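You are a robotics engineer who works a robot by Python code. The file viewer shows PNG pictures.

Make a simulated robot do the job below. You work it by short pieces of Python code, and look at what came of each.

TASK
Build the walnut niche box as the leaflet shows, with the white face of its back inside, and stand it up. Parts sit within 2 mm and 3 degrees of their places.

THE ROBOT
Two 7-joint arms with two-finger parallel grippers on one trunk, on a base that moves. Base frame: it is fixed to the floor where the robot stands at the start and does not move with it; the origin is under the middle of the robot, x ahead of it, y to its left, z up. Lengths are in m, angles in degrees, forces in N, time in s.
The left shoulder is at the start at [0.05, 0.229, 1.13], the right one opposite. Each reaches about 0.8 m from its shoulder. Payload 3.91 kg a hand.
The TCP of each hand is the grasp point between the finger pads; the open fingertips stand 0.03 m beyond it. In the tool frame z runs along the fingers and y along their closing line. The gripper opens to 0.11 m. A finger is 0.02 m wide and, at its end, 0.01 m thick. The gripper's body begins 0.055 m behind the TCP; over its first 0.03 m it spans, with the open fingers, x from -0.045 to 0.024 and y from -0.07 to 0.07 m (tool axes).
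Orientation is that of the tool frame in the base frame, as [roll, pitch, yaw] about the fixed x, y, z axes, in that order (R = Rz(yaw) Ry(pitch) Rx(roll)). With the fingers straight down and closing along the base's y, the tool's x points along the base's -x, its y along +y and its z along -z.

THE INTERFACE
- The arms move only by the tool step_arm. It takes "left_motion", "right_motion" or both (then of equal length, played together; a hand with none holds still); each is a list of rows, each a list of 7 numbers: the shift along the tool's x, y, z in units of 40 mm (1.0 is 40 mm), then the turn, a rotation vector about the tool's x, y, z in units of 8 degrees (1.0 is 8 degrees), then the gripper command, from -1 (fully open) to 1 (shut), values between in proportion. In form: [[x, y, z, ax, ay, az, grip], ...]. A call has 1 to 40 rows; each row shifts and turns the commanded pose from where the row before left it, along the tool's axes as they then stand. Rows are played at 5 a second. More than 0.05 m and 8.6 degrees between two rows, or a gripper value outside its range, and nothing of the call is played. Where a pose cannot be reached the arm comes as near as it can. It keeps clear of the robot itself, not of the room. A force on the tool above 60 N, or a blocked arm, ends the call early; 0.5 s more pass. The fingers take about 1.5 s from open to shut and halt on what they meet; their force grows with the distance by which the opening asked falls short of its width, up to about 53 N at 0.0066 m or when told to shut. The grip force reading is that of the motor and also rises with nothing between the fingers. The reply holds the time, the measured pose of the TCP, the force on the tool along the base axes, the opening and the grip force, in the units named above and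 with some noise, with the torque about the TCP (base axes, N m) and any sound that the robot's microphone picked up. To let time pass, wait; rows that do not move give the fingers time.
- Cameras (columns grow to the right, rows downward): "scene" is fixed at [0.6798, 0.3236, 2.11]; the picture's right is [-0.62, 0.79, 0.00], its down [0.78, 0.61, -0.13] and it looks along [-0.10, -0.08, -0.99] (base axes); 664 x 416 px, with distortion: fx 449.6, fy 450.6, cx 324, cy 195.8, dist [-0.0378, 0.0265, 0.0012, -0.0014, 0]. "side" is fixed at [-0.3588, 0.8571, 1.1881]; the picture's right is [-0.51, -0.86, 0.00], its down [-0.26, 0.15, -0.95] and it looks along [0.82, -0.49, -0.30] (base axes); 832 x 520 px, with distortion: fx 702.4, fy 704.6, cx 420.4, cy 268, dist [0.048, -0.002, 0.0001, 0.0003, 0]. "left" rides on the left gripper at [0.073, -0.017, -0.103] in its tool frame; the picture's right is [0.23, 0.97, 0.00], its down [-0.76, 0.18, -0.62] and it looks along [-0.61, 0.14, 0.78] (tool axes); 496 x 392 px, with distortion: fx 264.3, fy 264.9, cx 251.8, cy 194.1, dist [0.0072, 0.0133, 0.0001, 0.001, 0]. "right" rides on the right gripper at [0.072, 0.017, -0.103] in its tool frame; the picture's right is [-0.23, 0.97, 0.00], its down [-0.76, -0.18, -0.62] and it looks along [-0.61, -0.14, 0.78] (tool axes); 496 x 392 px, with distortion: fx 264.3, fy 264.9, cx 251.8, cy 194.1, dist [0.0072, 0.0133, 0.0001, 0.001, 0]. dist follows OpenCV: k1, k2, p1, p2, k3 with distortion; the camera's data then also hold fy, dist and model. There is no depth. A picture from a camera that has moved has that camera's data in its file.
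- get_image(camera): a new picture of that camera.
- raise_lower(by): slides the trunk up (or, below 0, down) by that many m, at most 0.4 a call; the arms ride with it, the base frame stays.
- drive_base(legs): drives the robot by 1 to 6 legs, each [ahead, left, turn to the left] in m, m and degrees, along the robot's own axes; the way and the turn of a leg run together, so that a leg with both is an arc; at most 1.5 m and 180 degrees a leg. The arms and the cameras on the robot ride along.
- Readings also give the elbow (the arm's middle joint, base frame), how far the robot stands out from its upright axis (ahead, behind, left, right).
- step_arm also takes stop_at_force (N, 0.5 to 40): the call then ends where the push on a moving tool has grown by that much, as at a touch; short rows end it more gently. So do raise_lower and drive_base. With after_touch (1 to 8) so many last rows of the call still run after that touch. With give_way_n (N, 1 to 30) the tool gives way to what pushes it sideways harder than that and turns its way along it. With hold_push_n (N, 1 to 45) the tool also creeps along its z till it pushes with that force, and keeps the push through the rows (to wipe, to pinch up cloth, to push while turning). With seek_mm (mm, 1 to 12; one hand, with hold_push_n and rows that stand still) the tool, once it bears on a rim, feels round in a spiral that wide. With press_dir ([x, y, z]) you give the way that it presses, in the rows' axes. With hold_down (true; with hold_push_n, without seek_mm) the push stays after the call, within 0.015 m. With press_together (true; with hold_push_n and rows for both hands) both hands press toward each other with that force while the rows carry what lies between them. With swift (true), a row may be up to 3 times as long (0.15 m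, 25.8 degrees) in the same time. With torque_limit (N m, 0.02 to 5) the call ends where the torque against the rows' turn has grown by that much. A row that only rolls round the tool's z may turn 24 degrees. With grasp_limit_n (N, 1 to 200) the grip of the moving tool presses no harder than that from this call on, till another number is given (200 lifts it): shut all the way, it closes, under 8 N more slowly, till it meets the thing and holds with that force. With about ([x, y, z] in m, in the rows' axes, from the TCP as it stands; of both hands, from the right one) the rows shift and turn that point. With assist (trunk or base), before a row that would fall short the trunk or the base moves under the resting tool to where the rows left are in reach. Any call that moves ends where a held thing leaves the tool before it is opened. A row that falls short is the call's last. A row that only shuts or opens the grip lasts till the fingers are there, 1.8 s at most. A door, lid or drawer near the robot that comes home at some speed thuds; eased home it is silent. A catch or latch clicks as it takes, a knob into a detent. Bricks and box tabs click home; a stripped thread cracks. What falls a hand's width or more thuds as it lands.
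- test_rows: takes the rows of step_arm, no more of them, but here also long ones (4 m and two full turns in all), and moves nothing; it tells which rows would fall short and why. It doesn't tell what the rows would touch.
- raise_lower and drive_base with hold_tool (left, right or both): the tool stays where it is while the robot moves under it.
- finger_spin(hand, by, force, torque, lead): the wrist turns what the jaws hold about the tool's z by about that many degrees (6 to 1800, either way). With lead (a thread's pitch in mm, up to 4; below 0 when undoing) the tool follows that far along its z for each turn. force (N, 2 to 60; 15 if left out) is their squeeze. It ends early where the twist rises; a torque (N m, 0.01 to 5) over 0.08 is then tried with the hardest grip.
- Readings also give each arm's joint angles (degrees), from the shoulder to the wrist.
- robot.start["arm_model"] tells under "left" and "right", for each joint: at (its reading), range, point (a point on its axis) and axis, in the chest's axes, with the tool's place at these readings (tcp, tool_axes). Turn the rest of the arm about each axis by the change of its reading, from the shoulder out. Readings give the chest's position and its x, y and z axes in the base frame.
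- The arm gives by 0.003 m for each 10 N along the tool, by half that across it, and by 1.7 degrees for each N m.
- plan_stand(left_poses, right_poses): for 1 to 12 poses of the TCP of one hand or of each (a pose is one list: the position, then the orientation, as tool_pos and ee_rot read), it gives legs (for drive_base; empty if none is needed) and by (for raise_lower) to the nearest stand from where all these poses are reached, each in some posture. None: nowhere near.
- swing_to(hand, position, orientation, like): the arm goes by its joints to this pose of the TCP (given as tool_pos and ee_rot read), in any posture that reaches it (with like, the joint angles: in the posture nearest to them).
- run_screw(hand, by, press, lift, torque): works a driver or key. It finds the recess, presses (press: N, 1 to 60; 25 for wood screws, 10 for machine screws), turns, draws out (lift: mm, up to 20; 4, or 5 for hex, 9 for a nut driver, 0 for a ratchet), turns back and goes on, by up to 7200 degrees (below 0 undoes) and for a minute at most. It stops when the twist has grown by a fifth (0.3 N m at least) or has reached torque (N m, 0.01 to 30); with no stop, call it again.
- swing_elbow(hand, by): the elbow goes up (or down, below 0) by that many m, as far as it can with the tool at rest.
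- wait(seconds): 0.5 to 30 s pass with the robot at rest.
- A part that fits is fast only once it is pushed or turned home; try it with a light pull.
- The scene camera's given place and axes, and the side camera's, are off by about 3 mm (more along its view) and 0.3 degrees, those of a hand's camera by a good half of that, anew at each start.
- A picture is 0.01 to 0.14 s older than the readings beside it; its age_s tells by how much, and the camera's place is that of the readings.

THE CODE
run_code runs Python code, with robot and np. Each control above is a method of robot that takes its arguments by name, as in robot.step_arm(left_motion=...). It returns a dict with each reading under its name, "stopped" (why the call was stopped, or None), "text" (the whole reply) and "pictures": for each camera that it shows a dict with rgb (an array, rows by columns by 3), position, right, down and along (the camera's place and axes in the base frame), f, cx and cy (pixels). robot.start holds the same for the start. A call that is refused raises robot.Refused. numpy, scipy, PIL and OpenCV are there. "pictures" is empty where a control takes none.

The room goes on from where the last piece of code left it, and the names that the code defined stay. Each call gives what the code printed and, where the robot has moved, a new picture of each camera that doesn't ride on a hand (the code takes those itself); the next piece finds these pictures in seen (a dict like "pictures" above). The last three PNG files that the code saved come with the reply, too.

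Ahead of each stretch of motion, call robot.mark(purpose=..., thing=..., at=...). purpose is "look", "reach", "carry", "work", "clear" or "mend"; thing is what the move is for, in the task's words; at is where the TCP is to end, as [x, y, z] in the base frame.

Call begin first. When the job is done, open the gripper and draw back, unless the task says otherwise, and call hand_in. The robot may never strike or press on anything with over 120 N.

Request:
begin()

```text
The code runs in /workdir/runs/start0.
time_s: 0.0
left_tool_pos: [0.3997, 0.1166, 1.1471]
left_ee_rot: [180.0, 0.0, -179.9]
left_force: [0.2, 0.1, -0.5]
left_wrist_torque: [-0.01, 0.01, 0.0]
left_grip_width: 0.1098
left_grip_force: 0.1
left_joint angles: [112.0, 33.0, -78.9, 100.3, -66.6, 108.5, -107.0]
left_elbow: [0.2998, 0.3841, 1.2351]
right_tool_pos: [0.3854, -0.2571, 1.0691]
right_ee_rot: [-180.0, 0.0, 180.0]
right_force: [0.4, -0.4, -0.2]
right_wrist_torque: [0.04, -0.01, -0.02]
right_grip_width: 0.11
right_grip_force: 0.1
right_joint angles: [-22.7, 136.5, 30.1, 115.4, -51.2, 72.5, -139.2]
right_elbow: [0.1553, -0.4341, 1.3368]
trunk travel left (down, up): [-0.35, 0.153]
robot x, y, heading: [0.0013, 0.0022, 0.0]
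stands out: [0.445, 0.295, 0.446, 0.509]
chest position: [0.0003, -0.0002, 1.131]
chest axes: [[1.0, 0.0, 0.0], [0.0, 1.0, 0.0], [0.0, 0.0, 1.0]]
at 0 s; pictures: scene, side
```

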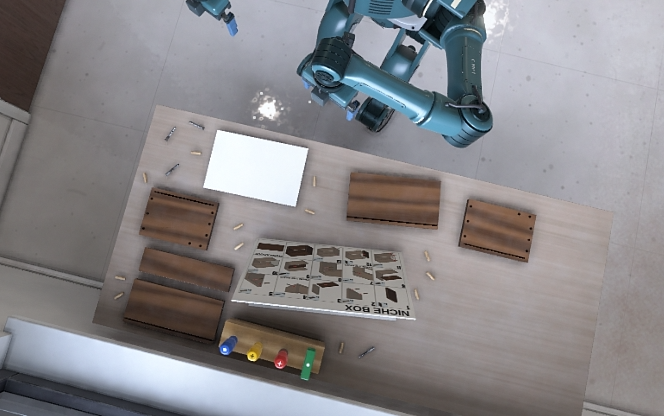

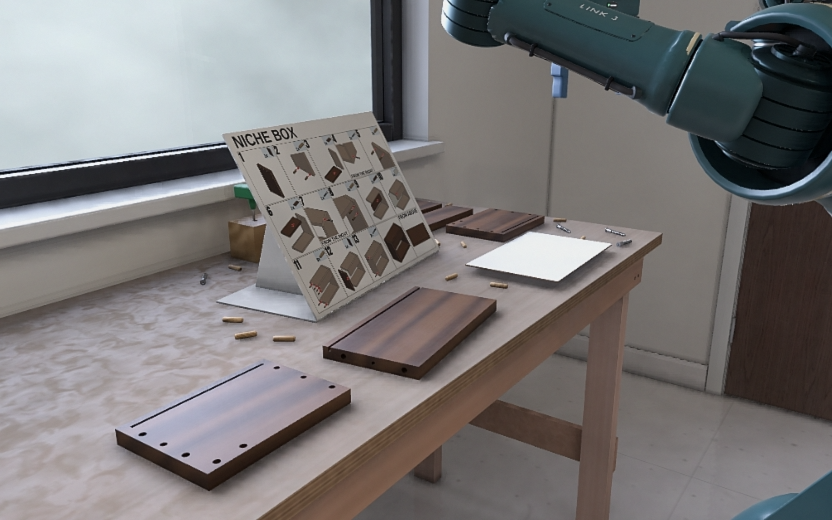

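```python
import numpy as np, cv2, os
from PIL import Image
print(robot.start.keys())
for k,v in robot.start.items():
    if k not in('pictures','text'): print(k, v)
P={}
for c in ['scene','side','left','right']:
    r=robot.get_image(camera=c)
    P[c]=r['pictures'][c]
    print(c,{k:v for k,v in P[c].items() if k!='rgb'})
def save(name,img,s=1,crop=None):
    if crop: img=img[crop[1]:crop[3],crop[0]:crop[2]]
    if s!=1: img=cv2.resize(img,None,fx=s,fy=s,interpolation=cv2.INTER_CUBIC)
    Image.fromarray(img).save(name)
save('a.png',P['side']['rgb'],4,(210,100,450,330))
save('b.png',np.hstack([P['left']['rgb'],P['right']['rgb']]),1.5)
save('c.png',P['scene']['rgb'],3,(80,90,560,400))
print(os.getcwd())
```

```text
dict_keys(['stopped', 'text', 'time_s', 'left_tool_pos', 'left_ee_rot', 'left_force', 'left_wrist_torque', 'left_grip_width', 'left_grip_force', 'left_joint angles', 'left_elbow', 'right_tool_pos', 'right_ee_rot', 'right_force', 'right_wrist_torque', 'right_grip_width', 'right_grip_force', 'right_joint angles', 'right_elbow', 'trunk travel left (down, up)', 'robot x, y, heading', 'stands out', 'chest position', 'chest axes', 'pictures', 'arm_model'])
stopped None
time_s 0.0
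left_tool_pos [0.3997, 0.1166, 1.1471]
left_ee_rot [180.0, 0.0, -179.9]
left_force [0.2, 0.1, -0.5]
left_wrist_torque [-0.01, 0.01, 0.0]
left_grip_width 0.1098
left_grip_force 0.1
left_joint angles [112.0, 33.0, -78.9, 100.3, -66.6, 108.5, -107.0]
left_elbow [0.2998, 0.3841, 1.2351]
right_tool_pos [0.3854, -0.2571, 1.0691]
right_ee_rot [-180.0, 0.0, 180.0]
right_force [0.4, -0.4, -0.2]
right_wrist_torque [0.04, -0.01, -0.02]
right_grip_width 0.11
right_grip_force 0.1
right_joint angles [-22.7, 136.5, 30.1, 115.4, -51.2, 72.5, -139.2]
right_elbow [0.1553, -0.4341, 1.3368]
trunk travel left (down, up) [-0.35, 0.153]
robot x, y, heading [0.0013, 0.0022, 0.0]
stands out [0.445, 0.295, 0.446, 0.509]
chest position [0.0003, -0.0002, 1.131]
chest axes [[1.0, 0.0, 0.0], [0.0, 1.0, 0.0], [0.0, 0.0, 1.0]]
arm_model {'left': {'at': [112.03, 33.04, -78.89, 100.26, -66.59, 108.47, -107.02], 'range': [[-66.0, 170.0], [-23.0, 147.0], [-147.0, 147.0], [2.0, 144.0], [-164.0, 164.0], [-115.0, 115.0], [-172.0, 172.0]], 'point': [[0.05, 0.1646, 0.0], [0.05, 0.229, 0.0], [0.1223, 0.2797, 0.0292], [0.2994, 0.3816, 0.1051], [0.3429, 0.3023, 0.1431], [0.3997, 0.1174, 0.2078], [0.3997, 0.1174, 0.1528]], 'axis': [[0.0, -1.0, 0.0], [-0.3752, 0.0, 0.927], [-0.7771, -0.5452, -0.3145], [0.4655, -0.1615, -0.8702], [-0.2785, 0.9065, -0.3173], [0.9559, 0.2937, 0.0002], [-0.0003, 0.0005, 1.0]], 'slides': [False, False, False, False, False, False, False], 'tcp': [0.3998, 0.1173, 0.0178], 'tool_axes': [[-1.0, -0.001, -0.0003], [-0.001, 1.0, -0.0005], [0.0003, -0.0005, -1.0]]}, 'right': {'at': [-22.73, 136.46, 30.07, 115.35, -51.2, 72.49, -139.21], 'range': [[-66.0, 170.0], [-23.0, 147.0], [-147.0, 147.0], [2.0, 144.0], [-164.0, 164.0], [-115.0, 115.0], [-172.0, 172.0]], 'point': [[0.05, -0.1646, 0.0], [0.05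, -0.229, 0.0], [0.076, -0.2931, 0.0622], [0.1555, -0.4353, 0.2069], [0.2378, -0.3848, 0.19], [0.3851, -0.2577, 0.1287], [0.3851, -0.2577, 0.0737]], 'axis': [[0.0, -1.0, 0.0], [-0.9223, 0.0, 0.3864], [0.2801, -0.6889, 0.6686], [-0.2318, 0.6273, 0.7435], [0.7219, 0.6232, -0.3008], [-0.6534, 0.757, 0.0003], [-0.0001, 0.0003, -1.0]], 'slides': [False, False, False, False, False, False, False], 'tcp': [0.3851, -0.2576, -0.0613], 'tool_axes': [[-1.0, -0.0001, 0.0001], [-0.0001, 1.0, 0.0003], [-0.0001, 0.0003, -1.0]]}}
scene {'position': array([0.6798, 0.3236, 2.11  ]), 'right': array([-0.617,  0.787,  0.   ]), 'down': array([ 0.7805,  0.612 , -0.1276]), 'along': array([-0.1004, -0.0788, -0.9918]), 'f': 449.6, 'cx': 324.0, 'cy': 195.8, 'fy': 450.6, 'dist': array([-0.0378,  0.0265,  0.0012, -0.0014,  0.    ]), 'model': 'radial', 'age_s': 0.124}
side {'position': array([-0.3588,  0.8571,  1.1881]), 'right': array([-0.5126, -0.8586,  0.    ]), 'down': array([-0.2571,  0.1535, -0.9541]), 'along': array([ 0.8192, -0.4891, -0.2995]), 'f': 702.4, 'cx': 420.4, 'cy': 268.0, 'fy': 704.6, 'dist': array([ 0.048 , -0.002 ,  0.0001,  0.0003,  0.    ]), 'model': 'radial', 'age_s': 0.101}
left {'position': array([0.3278, 0.1007, 1.2507]), 'right': array([-2.281e-01,  9.736e-01, -8.000e-04]), 'down': array([0.7616, 0.1791, 0.6228]), 'along': array([ 0.6065,  0.1415, -0.7824]), 'f': 264.3, 'cx': 251.8, 'cy': 194.1, 'fy': 264.9, 'dist': array([0.0072, 0.0133, 0.0001, 0.001 , 0.    ]), 'model': 'radial', 'age_s': 0.035}
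right {'position': array([ 0.3112, -0.2403,  1.1703]), 'right': array([ 2.273e-01,  9.738e-01, -4.000e-04]), 'down': array([ 0.7621, -0.1776,  0.6227]), 'along': array([ 0.6064, -0.1419, -0.7825]), 'f': 264.3, 'cx': 251.8, 'cy': 194.1, 'fy': 264.9, 'dist': array([0.0072, 0.0133, 0.0001, 0.001 , 0.    ]), 'model': 'radial', 'age_s': 0.046}
/workdir/runs/start0
at 0 s; pictures: a.png, b.png, c.png
```

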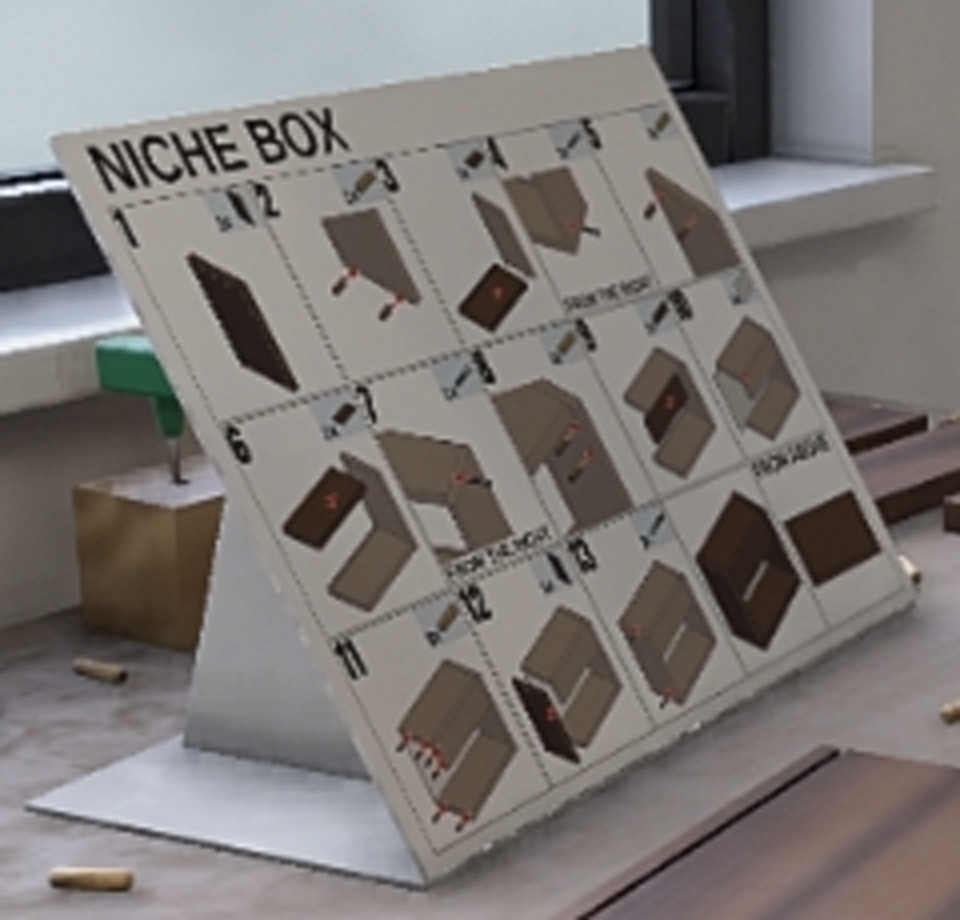

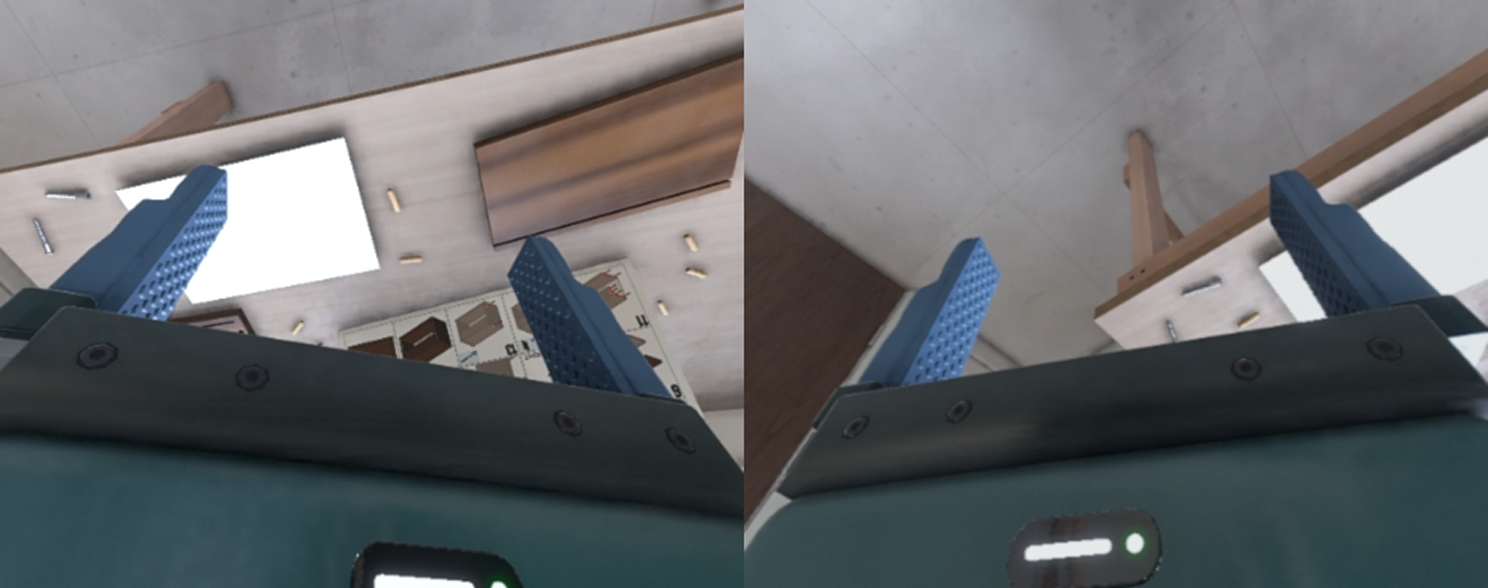

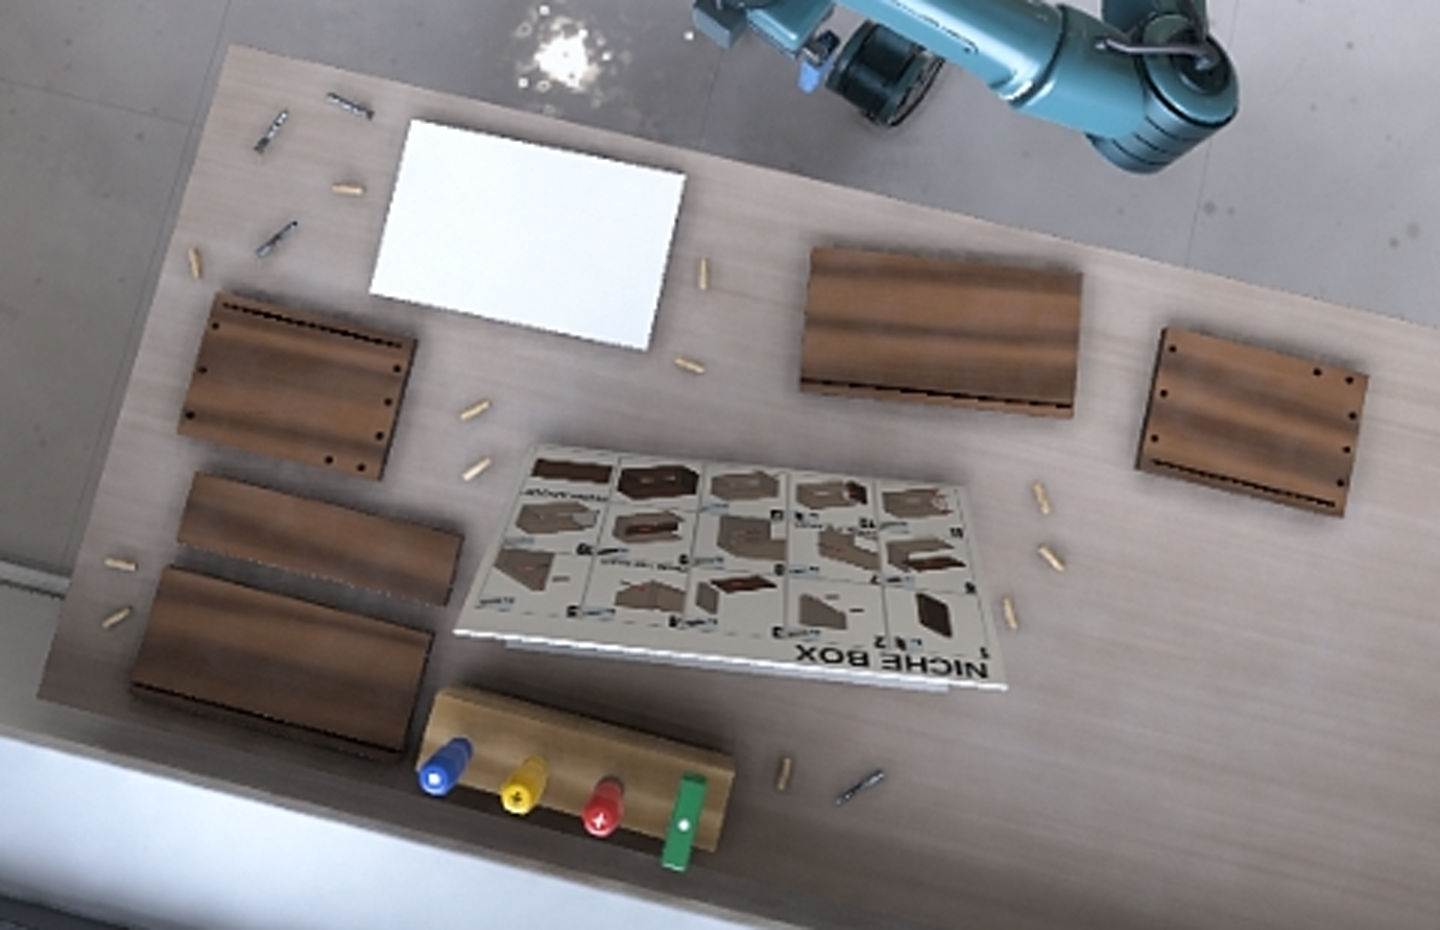

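```python
lib = r'''
import numpy as np, cv2
from PIL import Image
from scipy.spatial.transform import Rotation as Rot
from scipy.optimize import least_squares
np.set_printoptions(precision=4,suppress=True,linewidth=160)
def save(name,img,s=1,crop=None,interp=cv2.INTER_CUBIC):
    if crop: img=img[max(0,crop[1]):crop[3],max(0,crop[0]):crop[2]]
    if s!=1: img=cv2.resize(img,None,fx=s,fy=s,interpolation=interp)
    Image.fromarray(np.clip(img,0,255).astype(np.uint8)).save(name)
def camR(c):
    M=np.array([c['right'],c['down'],c['along']],float)
    U,S,Vt=np.linalg.svd(M); return U@Vt
def camK(c): return np.array([[c['f'],0,c['cx']],[0,c['fy'],c['cy']],[0,0,1.]])
def proj(c,X):
    X=np.asarray(X,float); sh=X.shape[:-1]
    Y=(X.reshape(-1,3)-c['position'])@camR(c).T
    x=Y[:,0]/Y[:,2]; y=Y[:,1]/Y[:,2]; k1,k2,p1,p2,k3=c['dist']; r2=x*x+y*y
    f=1+k1*r2+k2*r2*r2+k3*r2**3
    xd=x*f+2*p1*x*y+p2*(r2+2*x*x); yd=y*f+p1*(r2+2*y*y)+2*p2*x*y
    return np.stack([c['f']*xd+c['cx'],c['fy']*yd+c['cy']],-1).reshape(sh+(2,))
def ray(c,uv):
    uv=np.asarray(uv,float); sh=uv.shape[:-1]
    n=cv2.undistortPoints(uv.reshape(-1,1,2),camK(c),np.asarray(c['dist'],float)).reshape(-1,2)
    d=np.c_[n,np.ones(len(n))]@camR(c); d/=np.linalg.norm(d,axis=1)[:,None]
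    return d.reshape(sh+(3,))
def onz(c,uv,z):
    d=ray(c,uv); t=(z-c['position'][2])/d[...,2]
    return c['position']+d*t[...,None]
def onplane(c,uv,p0,n):
    d=ray(c,uv); t=np.dot(np.asarray(p0)-c['position'],n)/(d@np.asarray(n))
    return c['position']+d*np.asarray(t)[...,None]
def tri(obs):
    A=np.zeros((3,3)); b=np.zeros(3)
    for c,uv in obs:
        d=ray(c,uv); M=np.eye(3)-np.outer(d,d); A+=M; b+=M@c['position']
    X=np.linalg.solve(A,b)
    return X,[np.round(proj(c,X)-np.asarray(uv),1) for c,uv in obs]
def rect(c,o,u,v,w,h,res,img=None):
    # picture of the plane o+a*u+b*v, a in 0..w (columns), b in 0..h (rows)
    a,b=np.meshgrid(np.arange(0,w,res),np.arange(0,h,res))
    X=np.asarray(o)+a[...,None]*np.asarray(u)+b[...,None]*np.asarray(v)
    m=proj(c,X).astype(np.float32)
    return cv2.remap((c['rgb'] if img is None else img).astype(np.float32),m[...,0],m[...,1],cv2.INTER_CUBIC)
def unit(v):
    v=np.asarray(v,float); return v/np.linalg.norm(v)
'''
open('/workdir/lib1.py','w').write(lib); exec(lib)
def shot(cam,n=1):
    acc=None
    for i in range(n):
        p=robot.get_image(camera=cam)['pictures'][cam]
        acc=p['rgb'].astype(np.float32) if acc is None else acc+p['rgb']
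    p=dict(p); p['rgb']=acc/n
    return p
S0=shot('scene',12); D0=shot('side',12); L0=shot('left',6); R0=shot('right',6)
print(np.abs(S0['rgb']-P['scene']['rgb']).mean(), np.abs(D0['rgb']-P['side']['rgb']).mean())
# leaflet corners
cs={'TL':((415.8,319.2),(222.5,133.7)),'TR':((231.5,300.7),(371.5,111.3)),'BL':((403,252),(316.5,319)),'BR':((258,238),(439,250))}
LC={}
for k,(a,b) in cs.items():
    LC[k],e=tri([(S0,a),(D0,b)]); print(k,LC[k],e)
for k,(a,b) in {'white':((308,148),(556,281)),'white2':((296,206),(465,265)),'white3':((217.5,130),(611,244)),'tabcorner':((156.5,105),(662,233)),'side':((535.5,215),(209,476)),'dowel':((418,294),(233,320))}.items():
    print(k,tri([(S0,a),(D0,b)]))
print(robot.get_image(camera='scene')['time_s'])
```

```text
0.6339291 0.6357275
TL [0.6668 0.5769 1.0682] [array([-0.3, -0.4]), array([-0.9, -0.2])]
TR [0.8923 0.2224 1.0677] [array([-0.2, -0.5]), array([-0.6, -0. ])]
BL [0.536  0.4989 0.812 ] [array([-0. , -0.1]), array([-0.2, -0. ])]
BR [0.7617 0.1458 0.8086] [array([-0. , -0.1]), array([-0.1,  0. ])]
white (array([0.4691, 0.0996, 0.8213]), [array([0.2, 0.9]), array([ 1.7, -0.3])])
white2 (array([0.6231, 0.177 , 0.8198]), [array([0.2, 0.5]), array([ 0.8, -0.1])])
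white3 (array([ 0.5905, -0.1456,  0.8204]), [array([0.1, 0.6]), array([ 0.9, -0.2])])
tabcorner (array([ 0.6426, -0.3489,  0.8033]), [array([0. , 0.2]), array([ 0.3, -0.1])])
side (array([0.2136, 0.7382, 0.8191]), [array([-0.2, -0.3]), array([-1., -0.])])
dowel (array([0.6035, 0.6027, 0.8089]), [array([-0.4, -0.6]), array([-1.3, -0.1])])
Traceback (most recent call last):
  File "code2", line 66, in <module>
    print(robot.get_image(camera='scene')['time_s'])
          ~~~~~~~~~~~~~~~~~~~~~~~~~~~~~~~^^^^^^^^^^
KeyError: 'time_s'
at 0 s; pictures: none, as the robot has not moved
```

```python
u=unit(LC['TR']-LC['TL']); v=LC['BL']-LC['TL']; H=np.linalg.norm(v); v=unit(v); W=np.linalg.norm(LC['TR']-LC['TL'])
print(W,H,u,v,np.degrees(np.arctan2(u[1],u[0])))
a=rect(D0,LC['TL'],u,v,W,H,0.00028)
b=rect(S0,LC['TL'],u,v,W,H,0.00028)
save('a.png',(a-20)*1.5); save('b.png',(b-20)*1.4)
print(robot.get_image(camera='scene').keys())
```

```text
0.4201839095825227 0.29810058506184434 [ 0.5367 -0.8438 -0.0013] [-0.4388 -0.2619 -0.8596] -57.54085423213057
dict_keys(['stopped', 'text', 'taken', 'pictures'])
at 0 s; pictures: a.png, b.png
```

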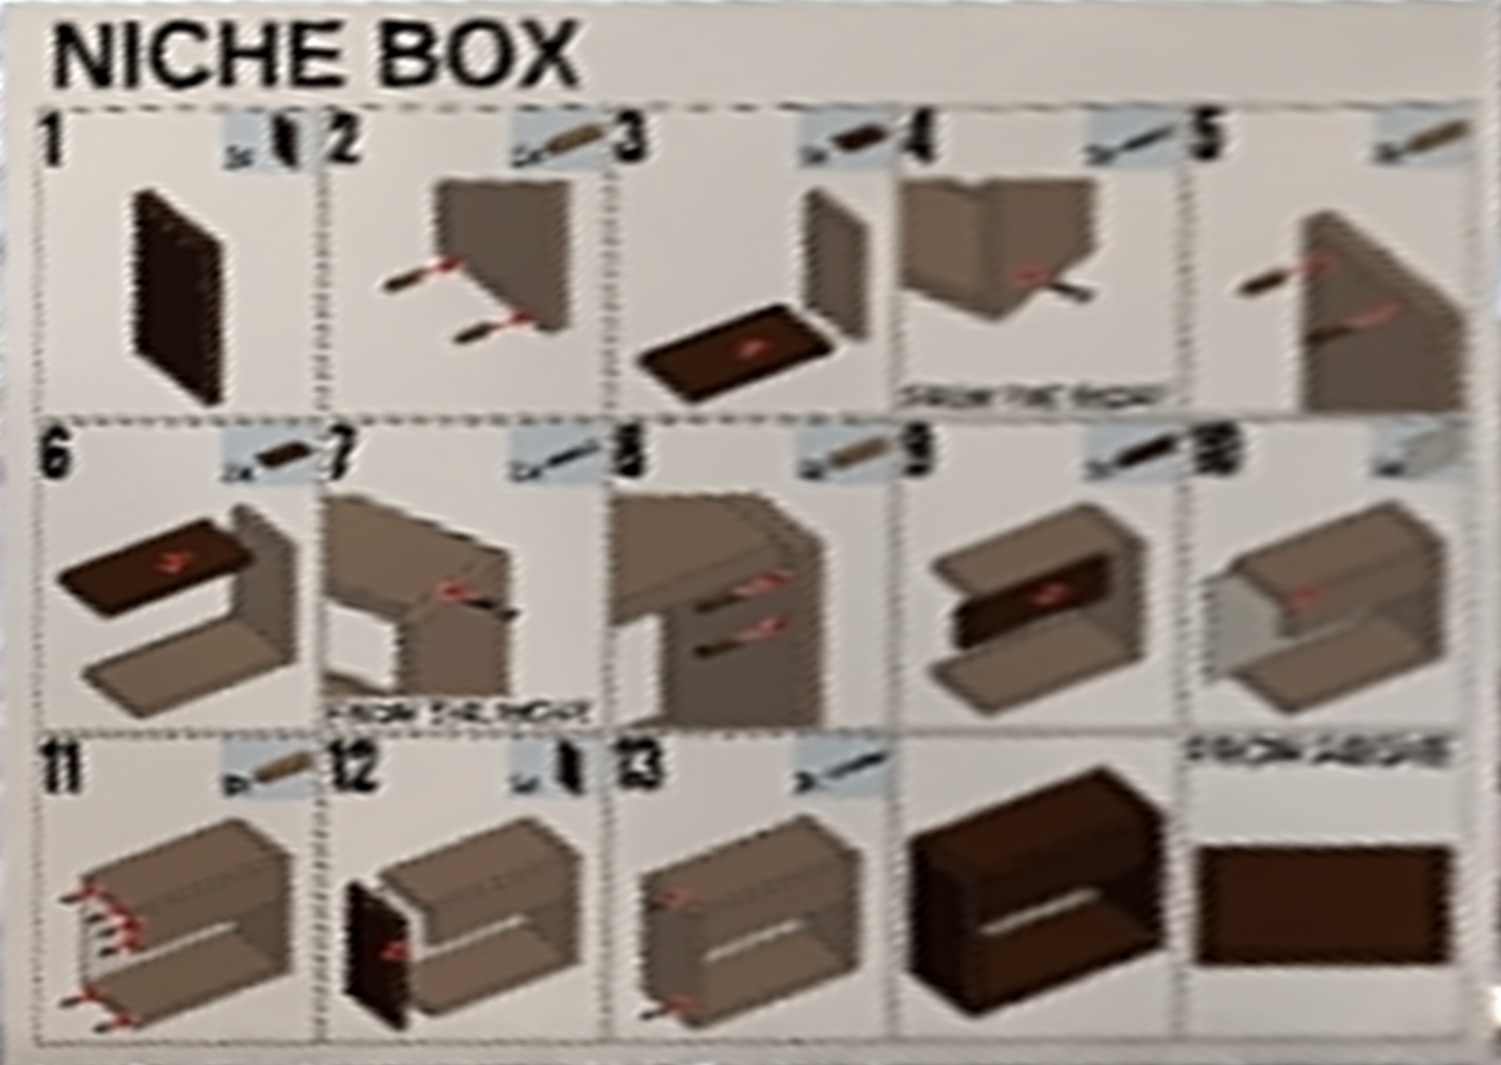

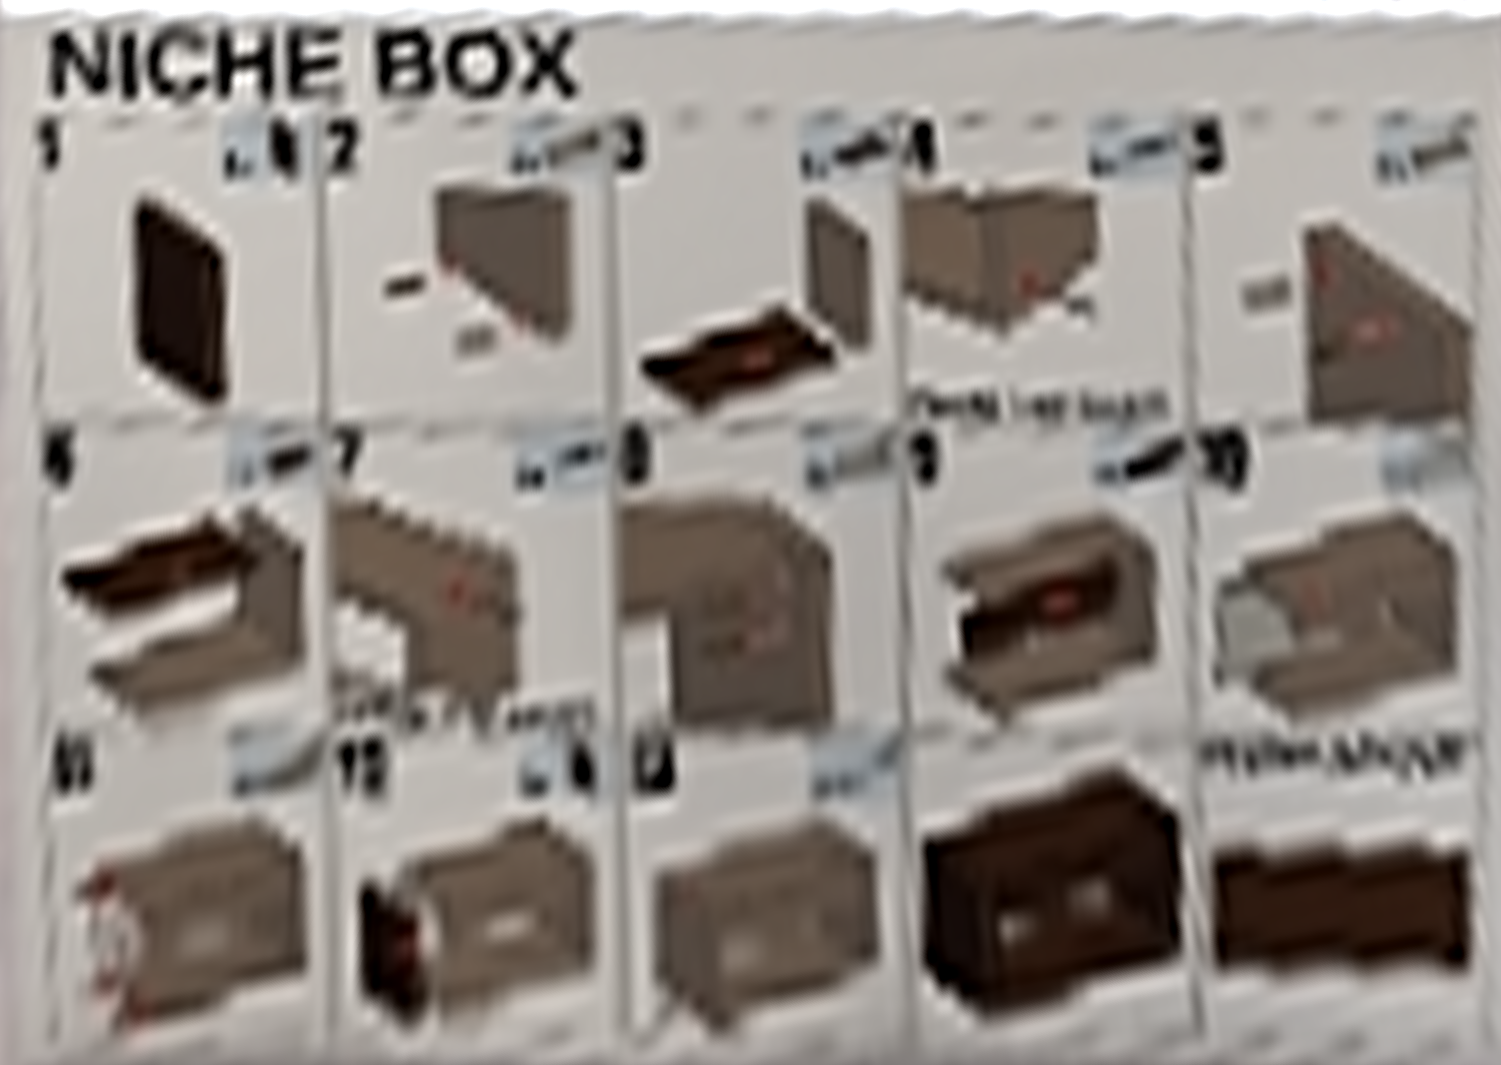

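```python
save('a.png',D0['rgb'],3.5,(100,270,520,500))
save('b.png',D0['rgb'],5.5,(400,180,680,310))
save('c.png',D0['rgb'],7,(180,170,330,350))
```

```text
at 0 s; pictures: a.png, b.png, c.png
```

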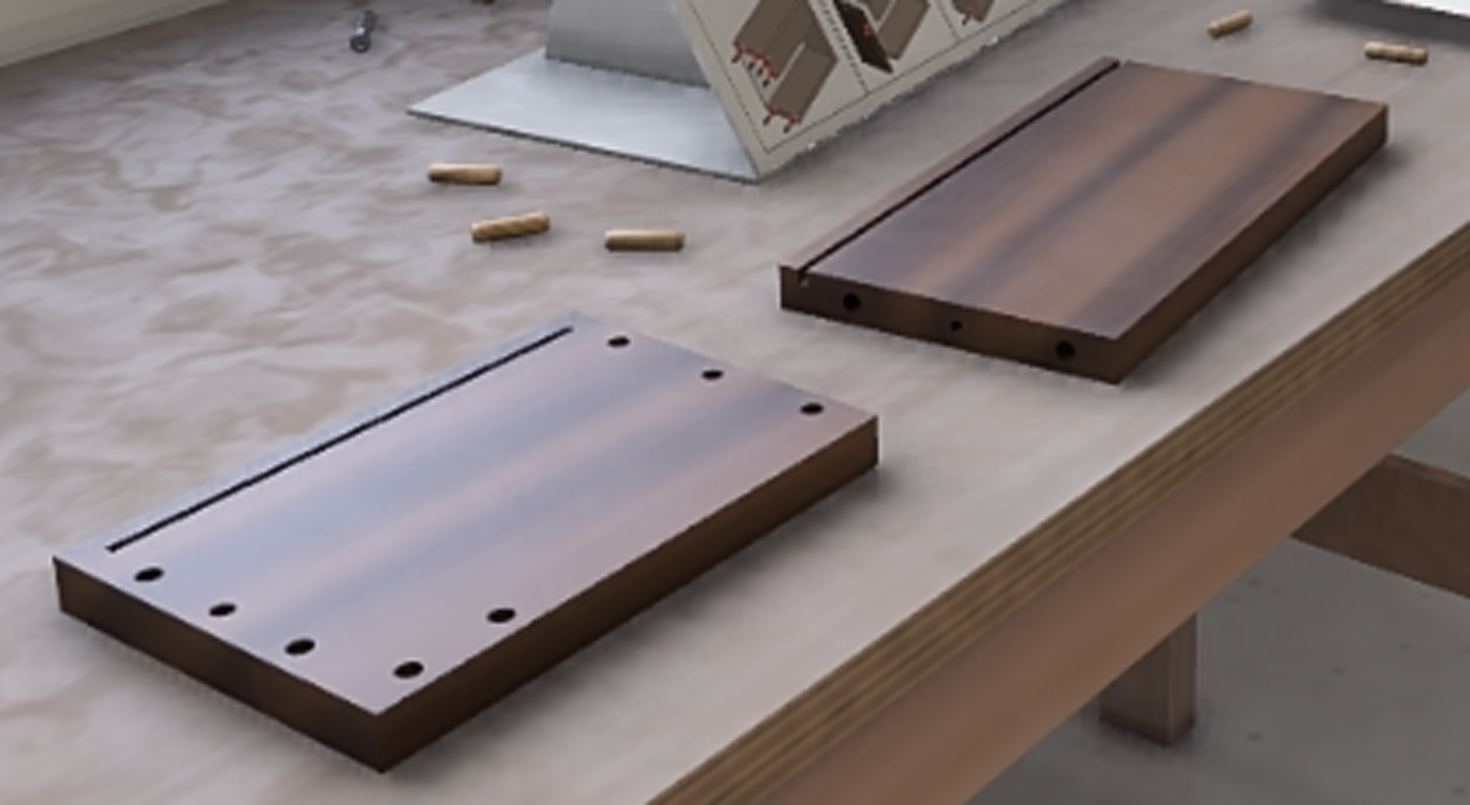

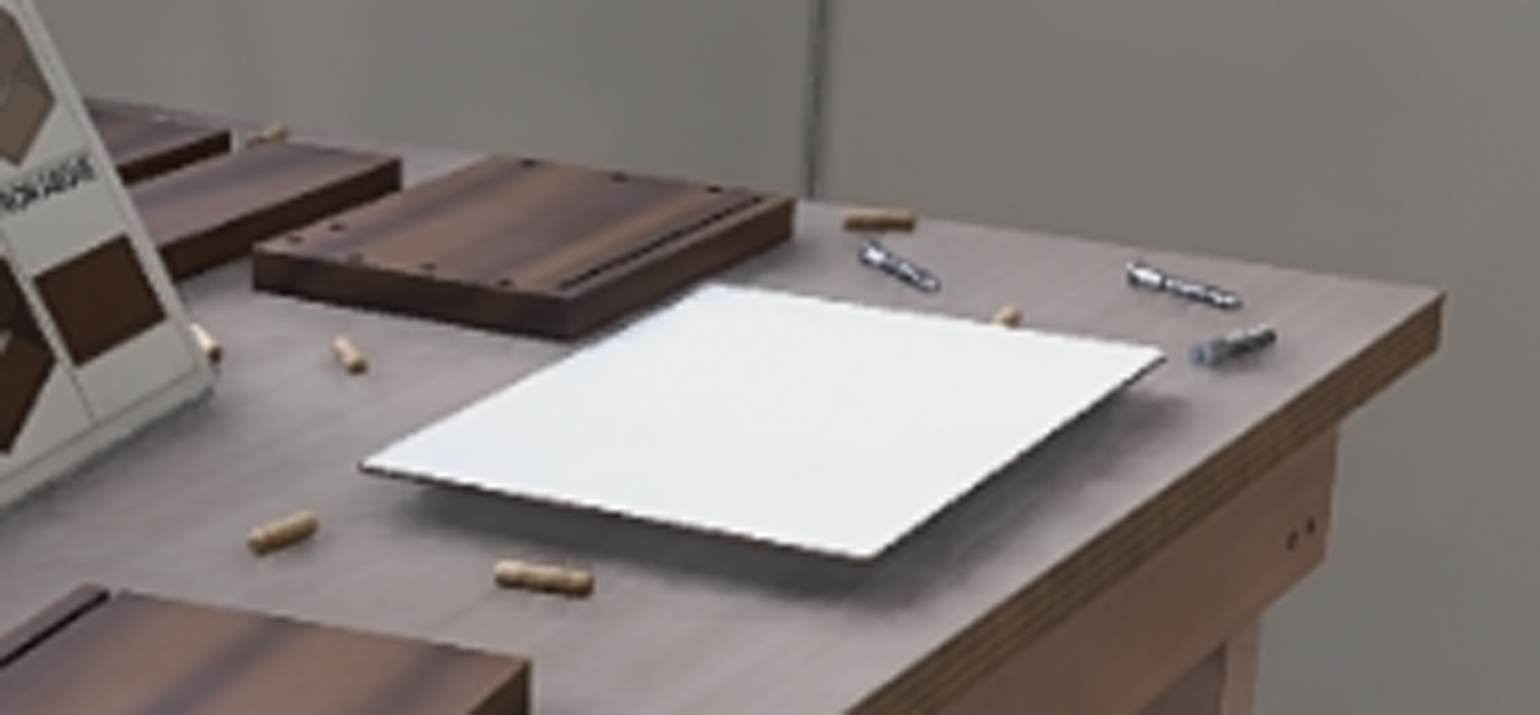

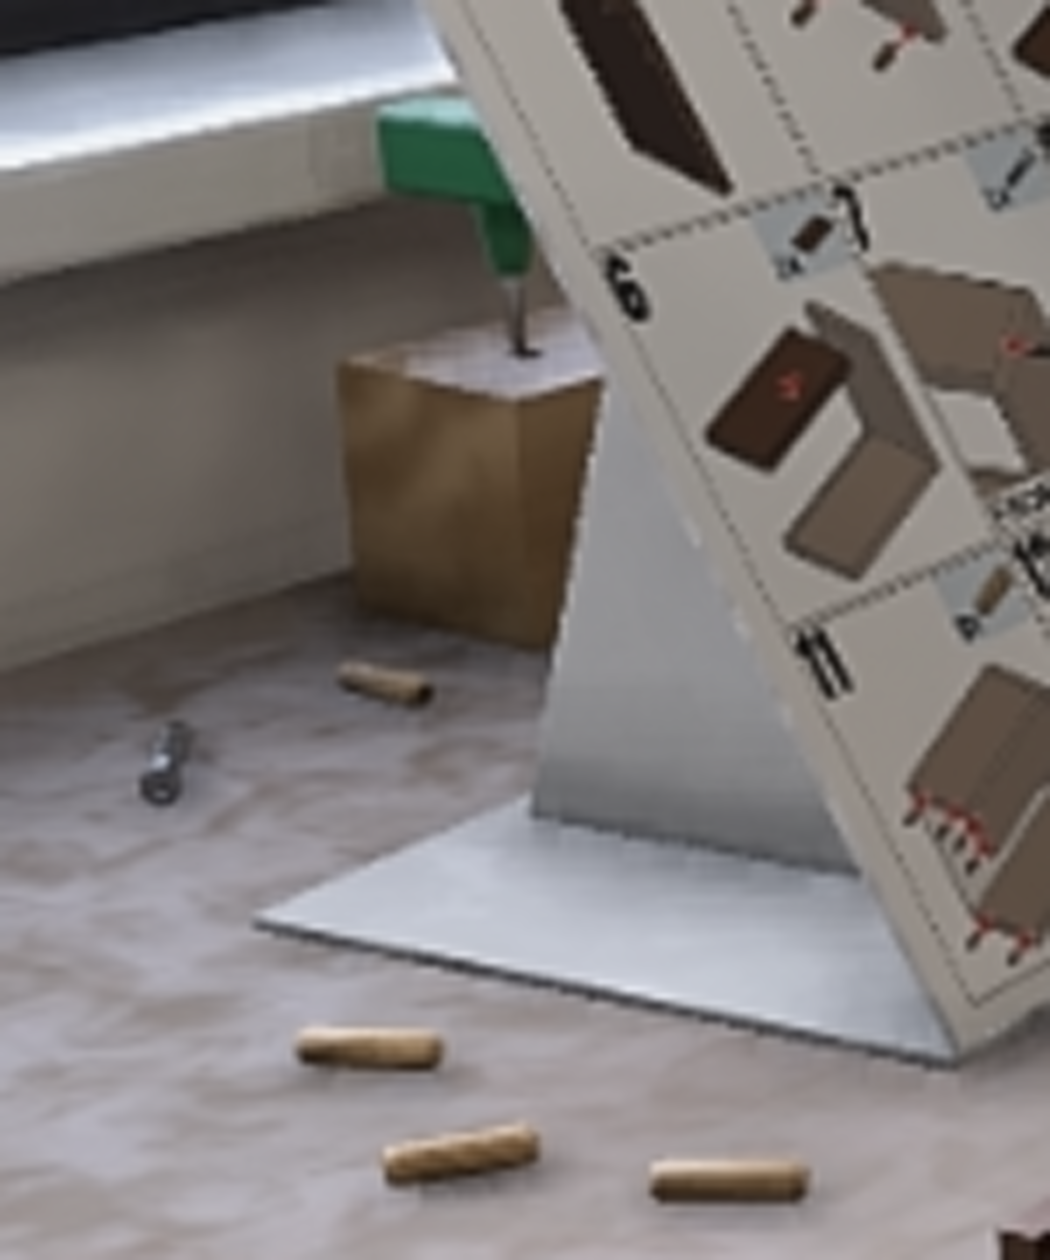

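```python
ZT=0.803
c0=onz(S0,(156.5,105),ZT); c1=onz(S0,(612.5,210.5),ZT); c2=onz(S0,(92.5,322),ZT)
print(c0,c1,c2)
ey=unit(c1-c0); ex=np.cross(ey,[0,0,1.]); print(ex,ey,np.degrees(np.arctan2(ex[1],ex[0])), (c2-c0)@ex,(c2-c0)@ey,(c1-c0)@ey)
TH=np.arctan2(ex[1],ex[0]); TO=np.array([c0[0],c0[1],0.])
RT=np.array([ex,ey,[0,0,1.]]).T
def T2B(p): return TO+np.asarray(p,float)@RT.T
def B2T(p): return (np.asarray(p,float)-TO)@RT
def plan(c,x0,x1,y0,y1,z,res,grid=0.05,gain=1.0):
    # top view as seen by the robot: up=+X, left=+Y
    im=np.clip(rect(c,T2B([x1,y1,z]),-RT[:,1],-RT[:,0],y1-y0,x1-x0,res)*gain,0,255).astype(np.uint8).copy()
    if grid:
        for x in np.arange(np.ceil(x0/grid)*grid,x1,grid):
            r=int(round((x1-x)/res)); cv2.line(im,(0,r),(12,r),(255,0,0),1); cv2.putText(im,'%.3g'%x,(14,r+4),0,0.4,(255,0,0),1)
        for y in np.arange(np.ceil(y0/grid)*grid,y1,grid):
            q=int(round((y1-y)/res)); cv2.line(im,(q,0),(q,12),(255,0,0),1); cv2.putText(im,'%.3g'%y,(q-12,24),0,0.4,(255,0,0),1)
    return im
save('a.png',plan(S0,-0.1,0.8,-0.1,1.4,0.819,0.001))
save('b.png',plan(S0,-0.02,0.68,-0.02,0.58,0.819,0.0005,gain=1.3))
save('c.png',plan(S0,-0.02,0.28,0.5,1.2,0.819,0.0005,gain=1.3))
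print(B2T([0,0,0]))
```

```text
[ 0.6422 -0.3495  0.803 ] [0.0545 0.9184 0.803 ] [ 1.2387 -0.0761  0.803 ]
[ 0.9073  0.4206 -0.    ] [-0.4206  0.9073  0.    ] 24.871722882287692 0.6561314470364097 -0.002767986950906952 1.3975220485209903
[-0.4357  0.5872  0.    ]
at 0 s; pictures: a.png, b.png, c.png
```

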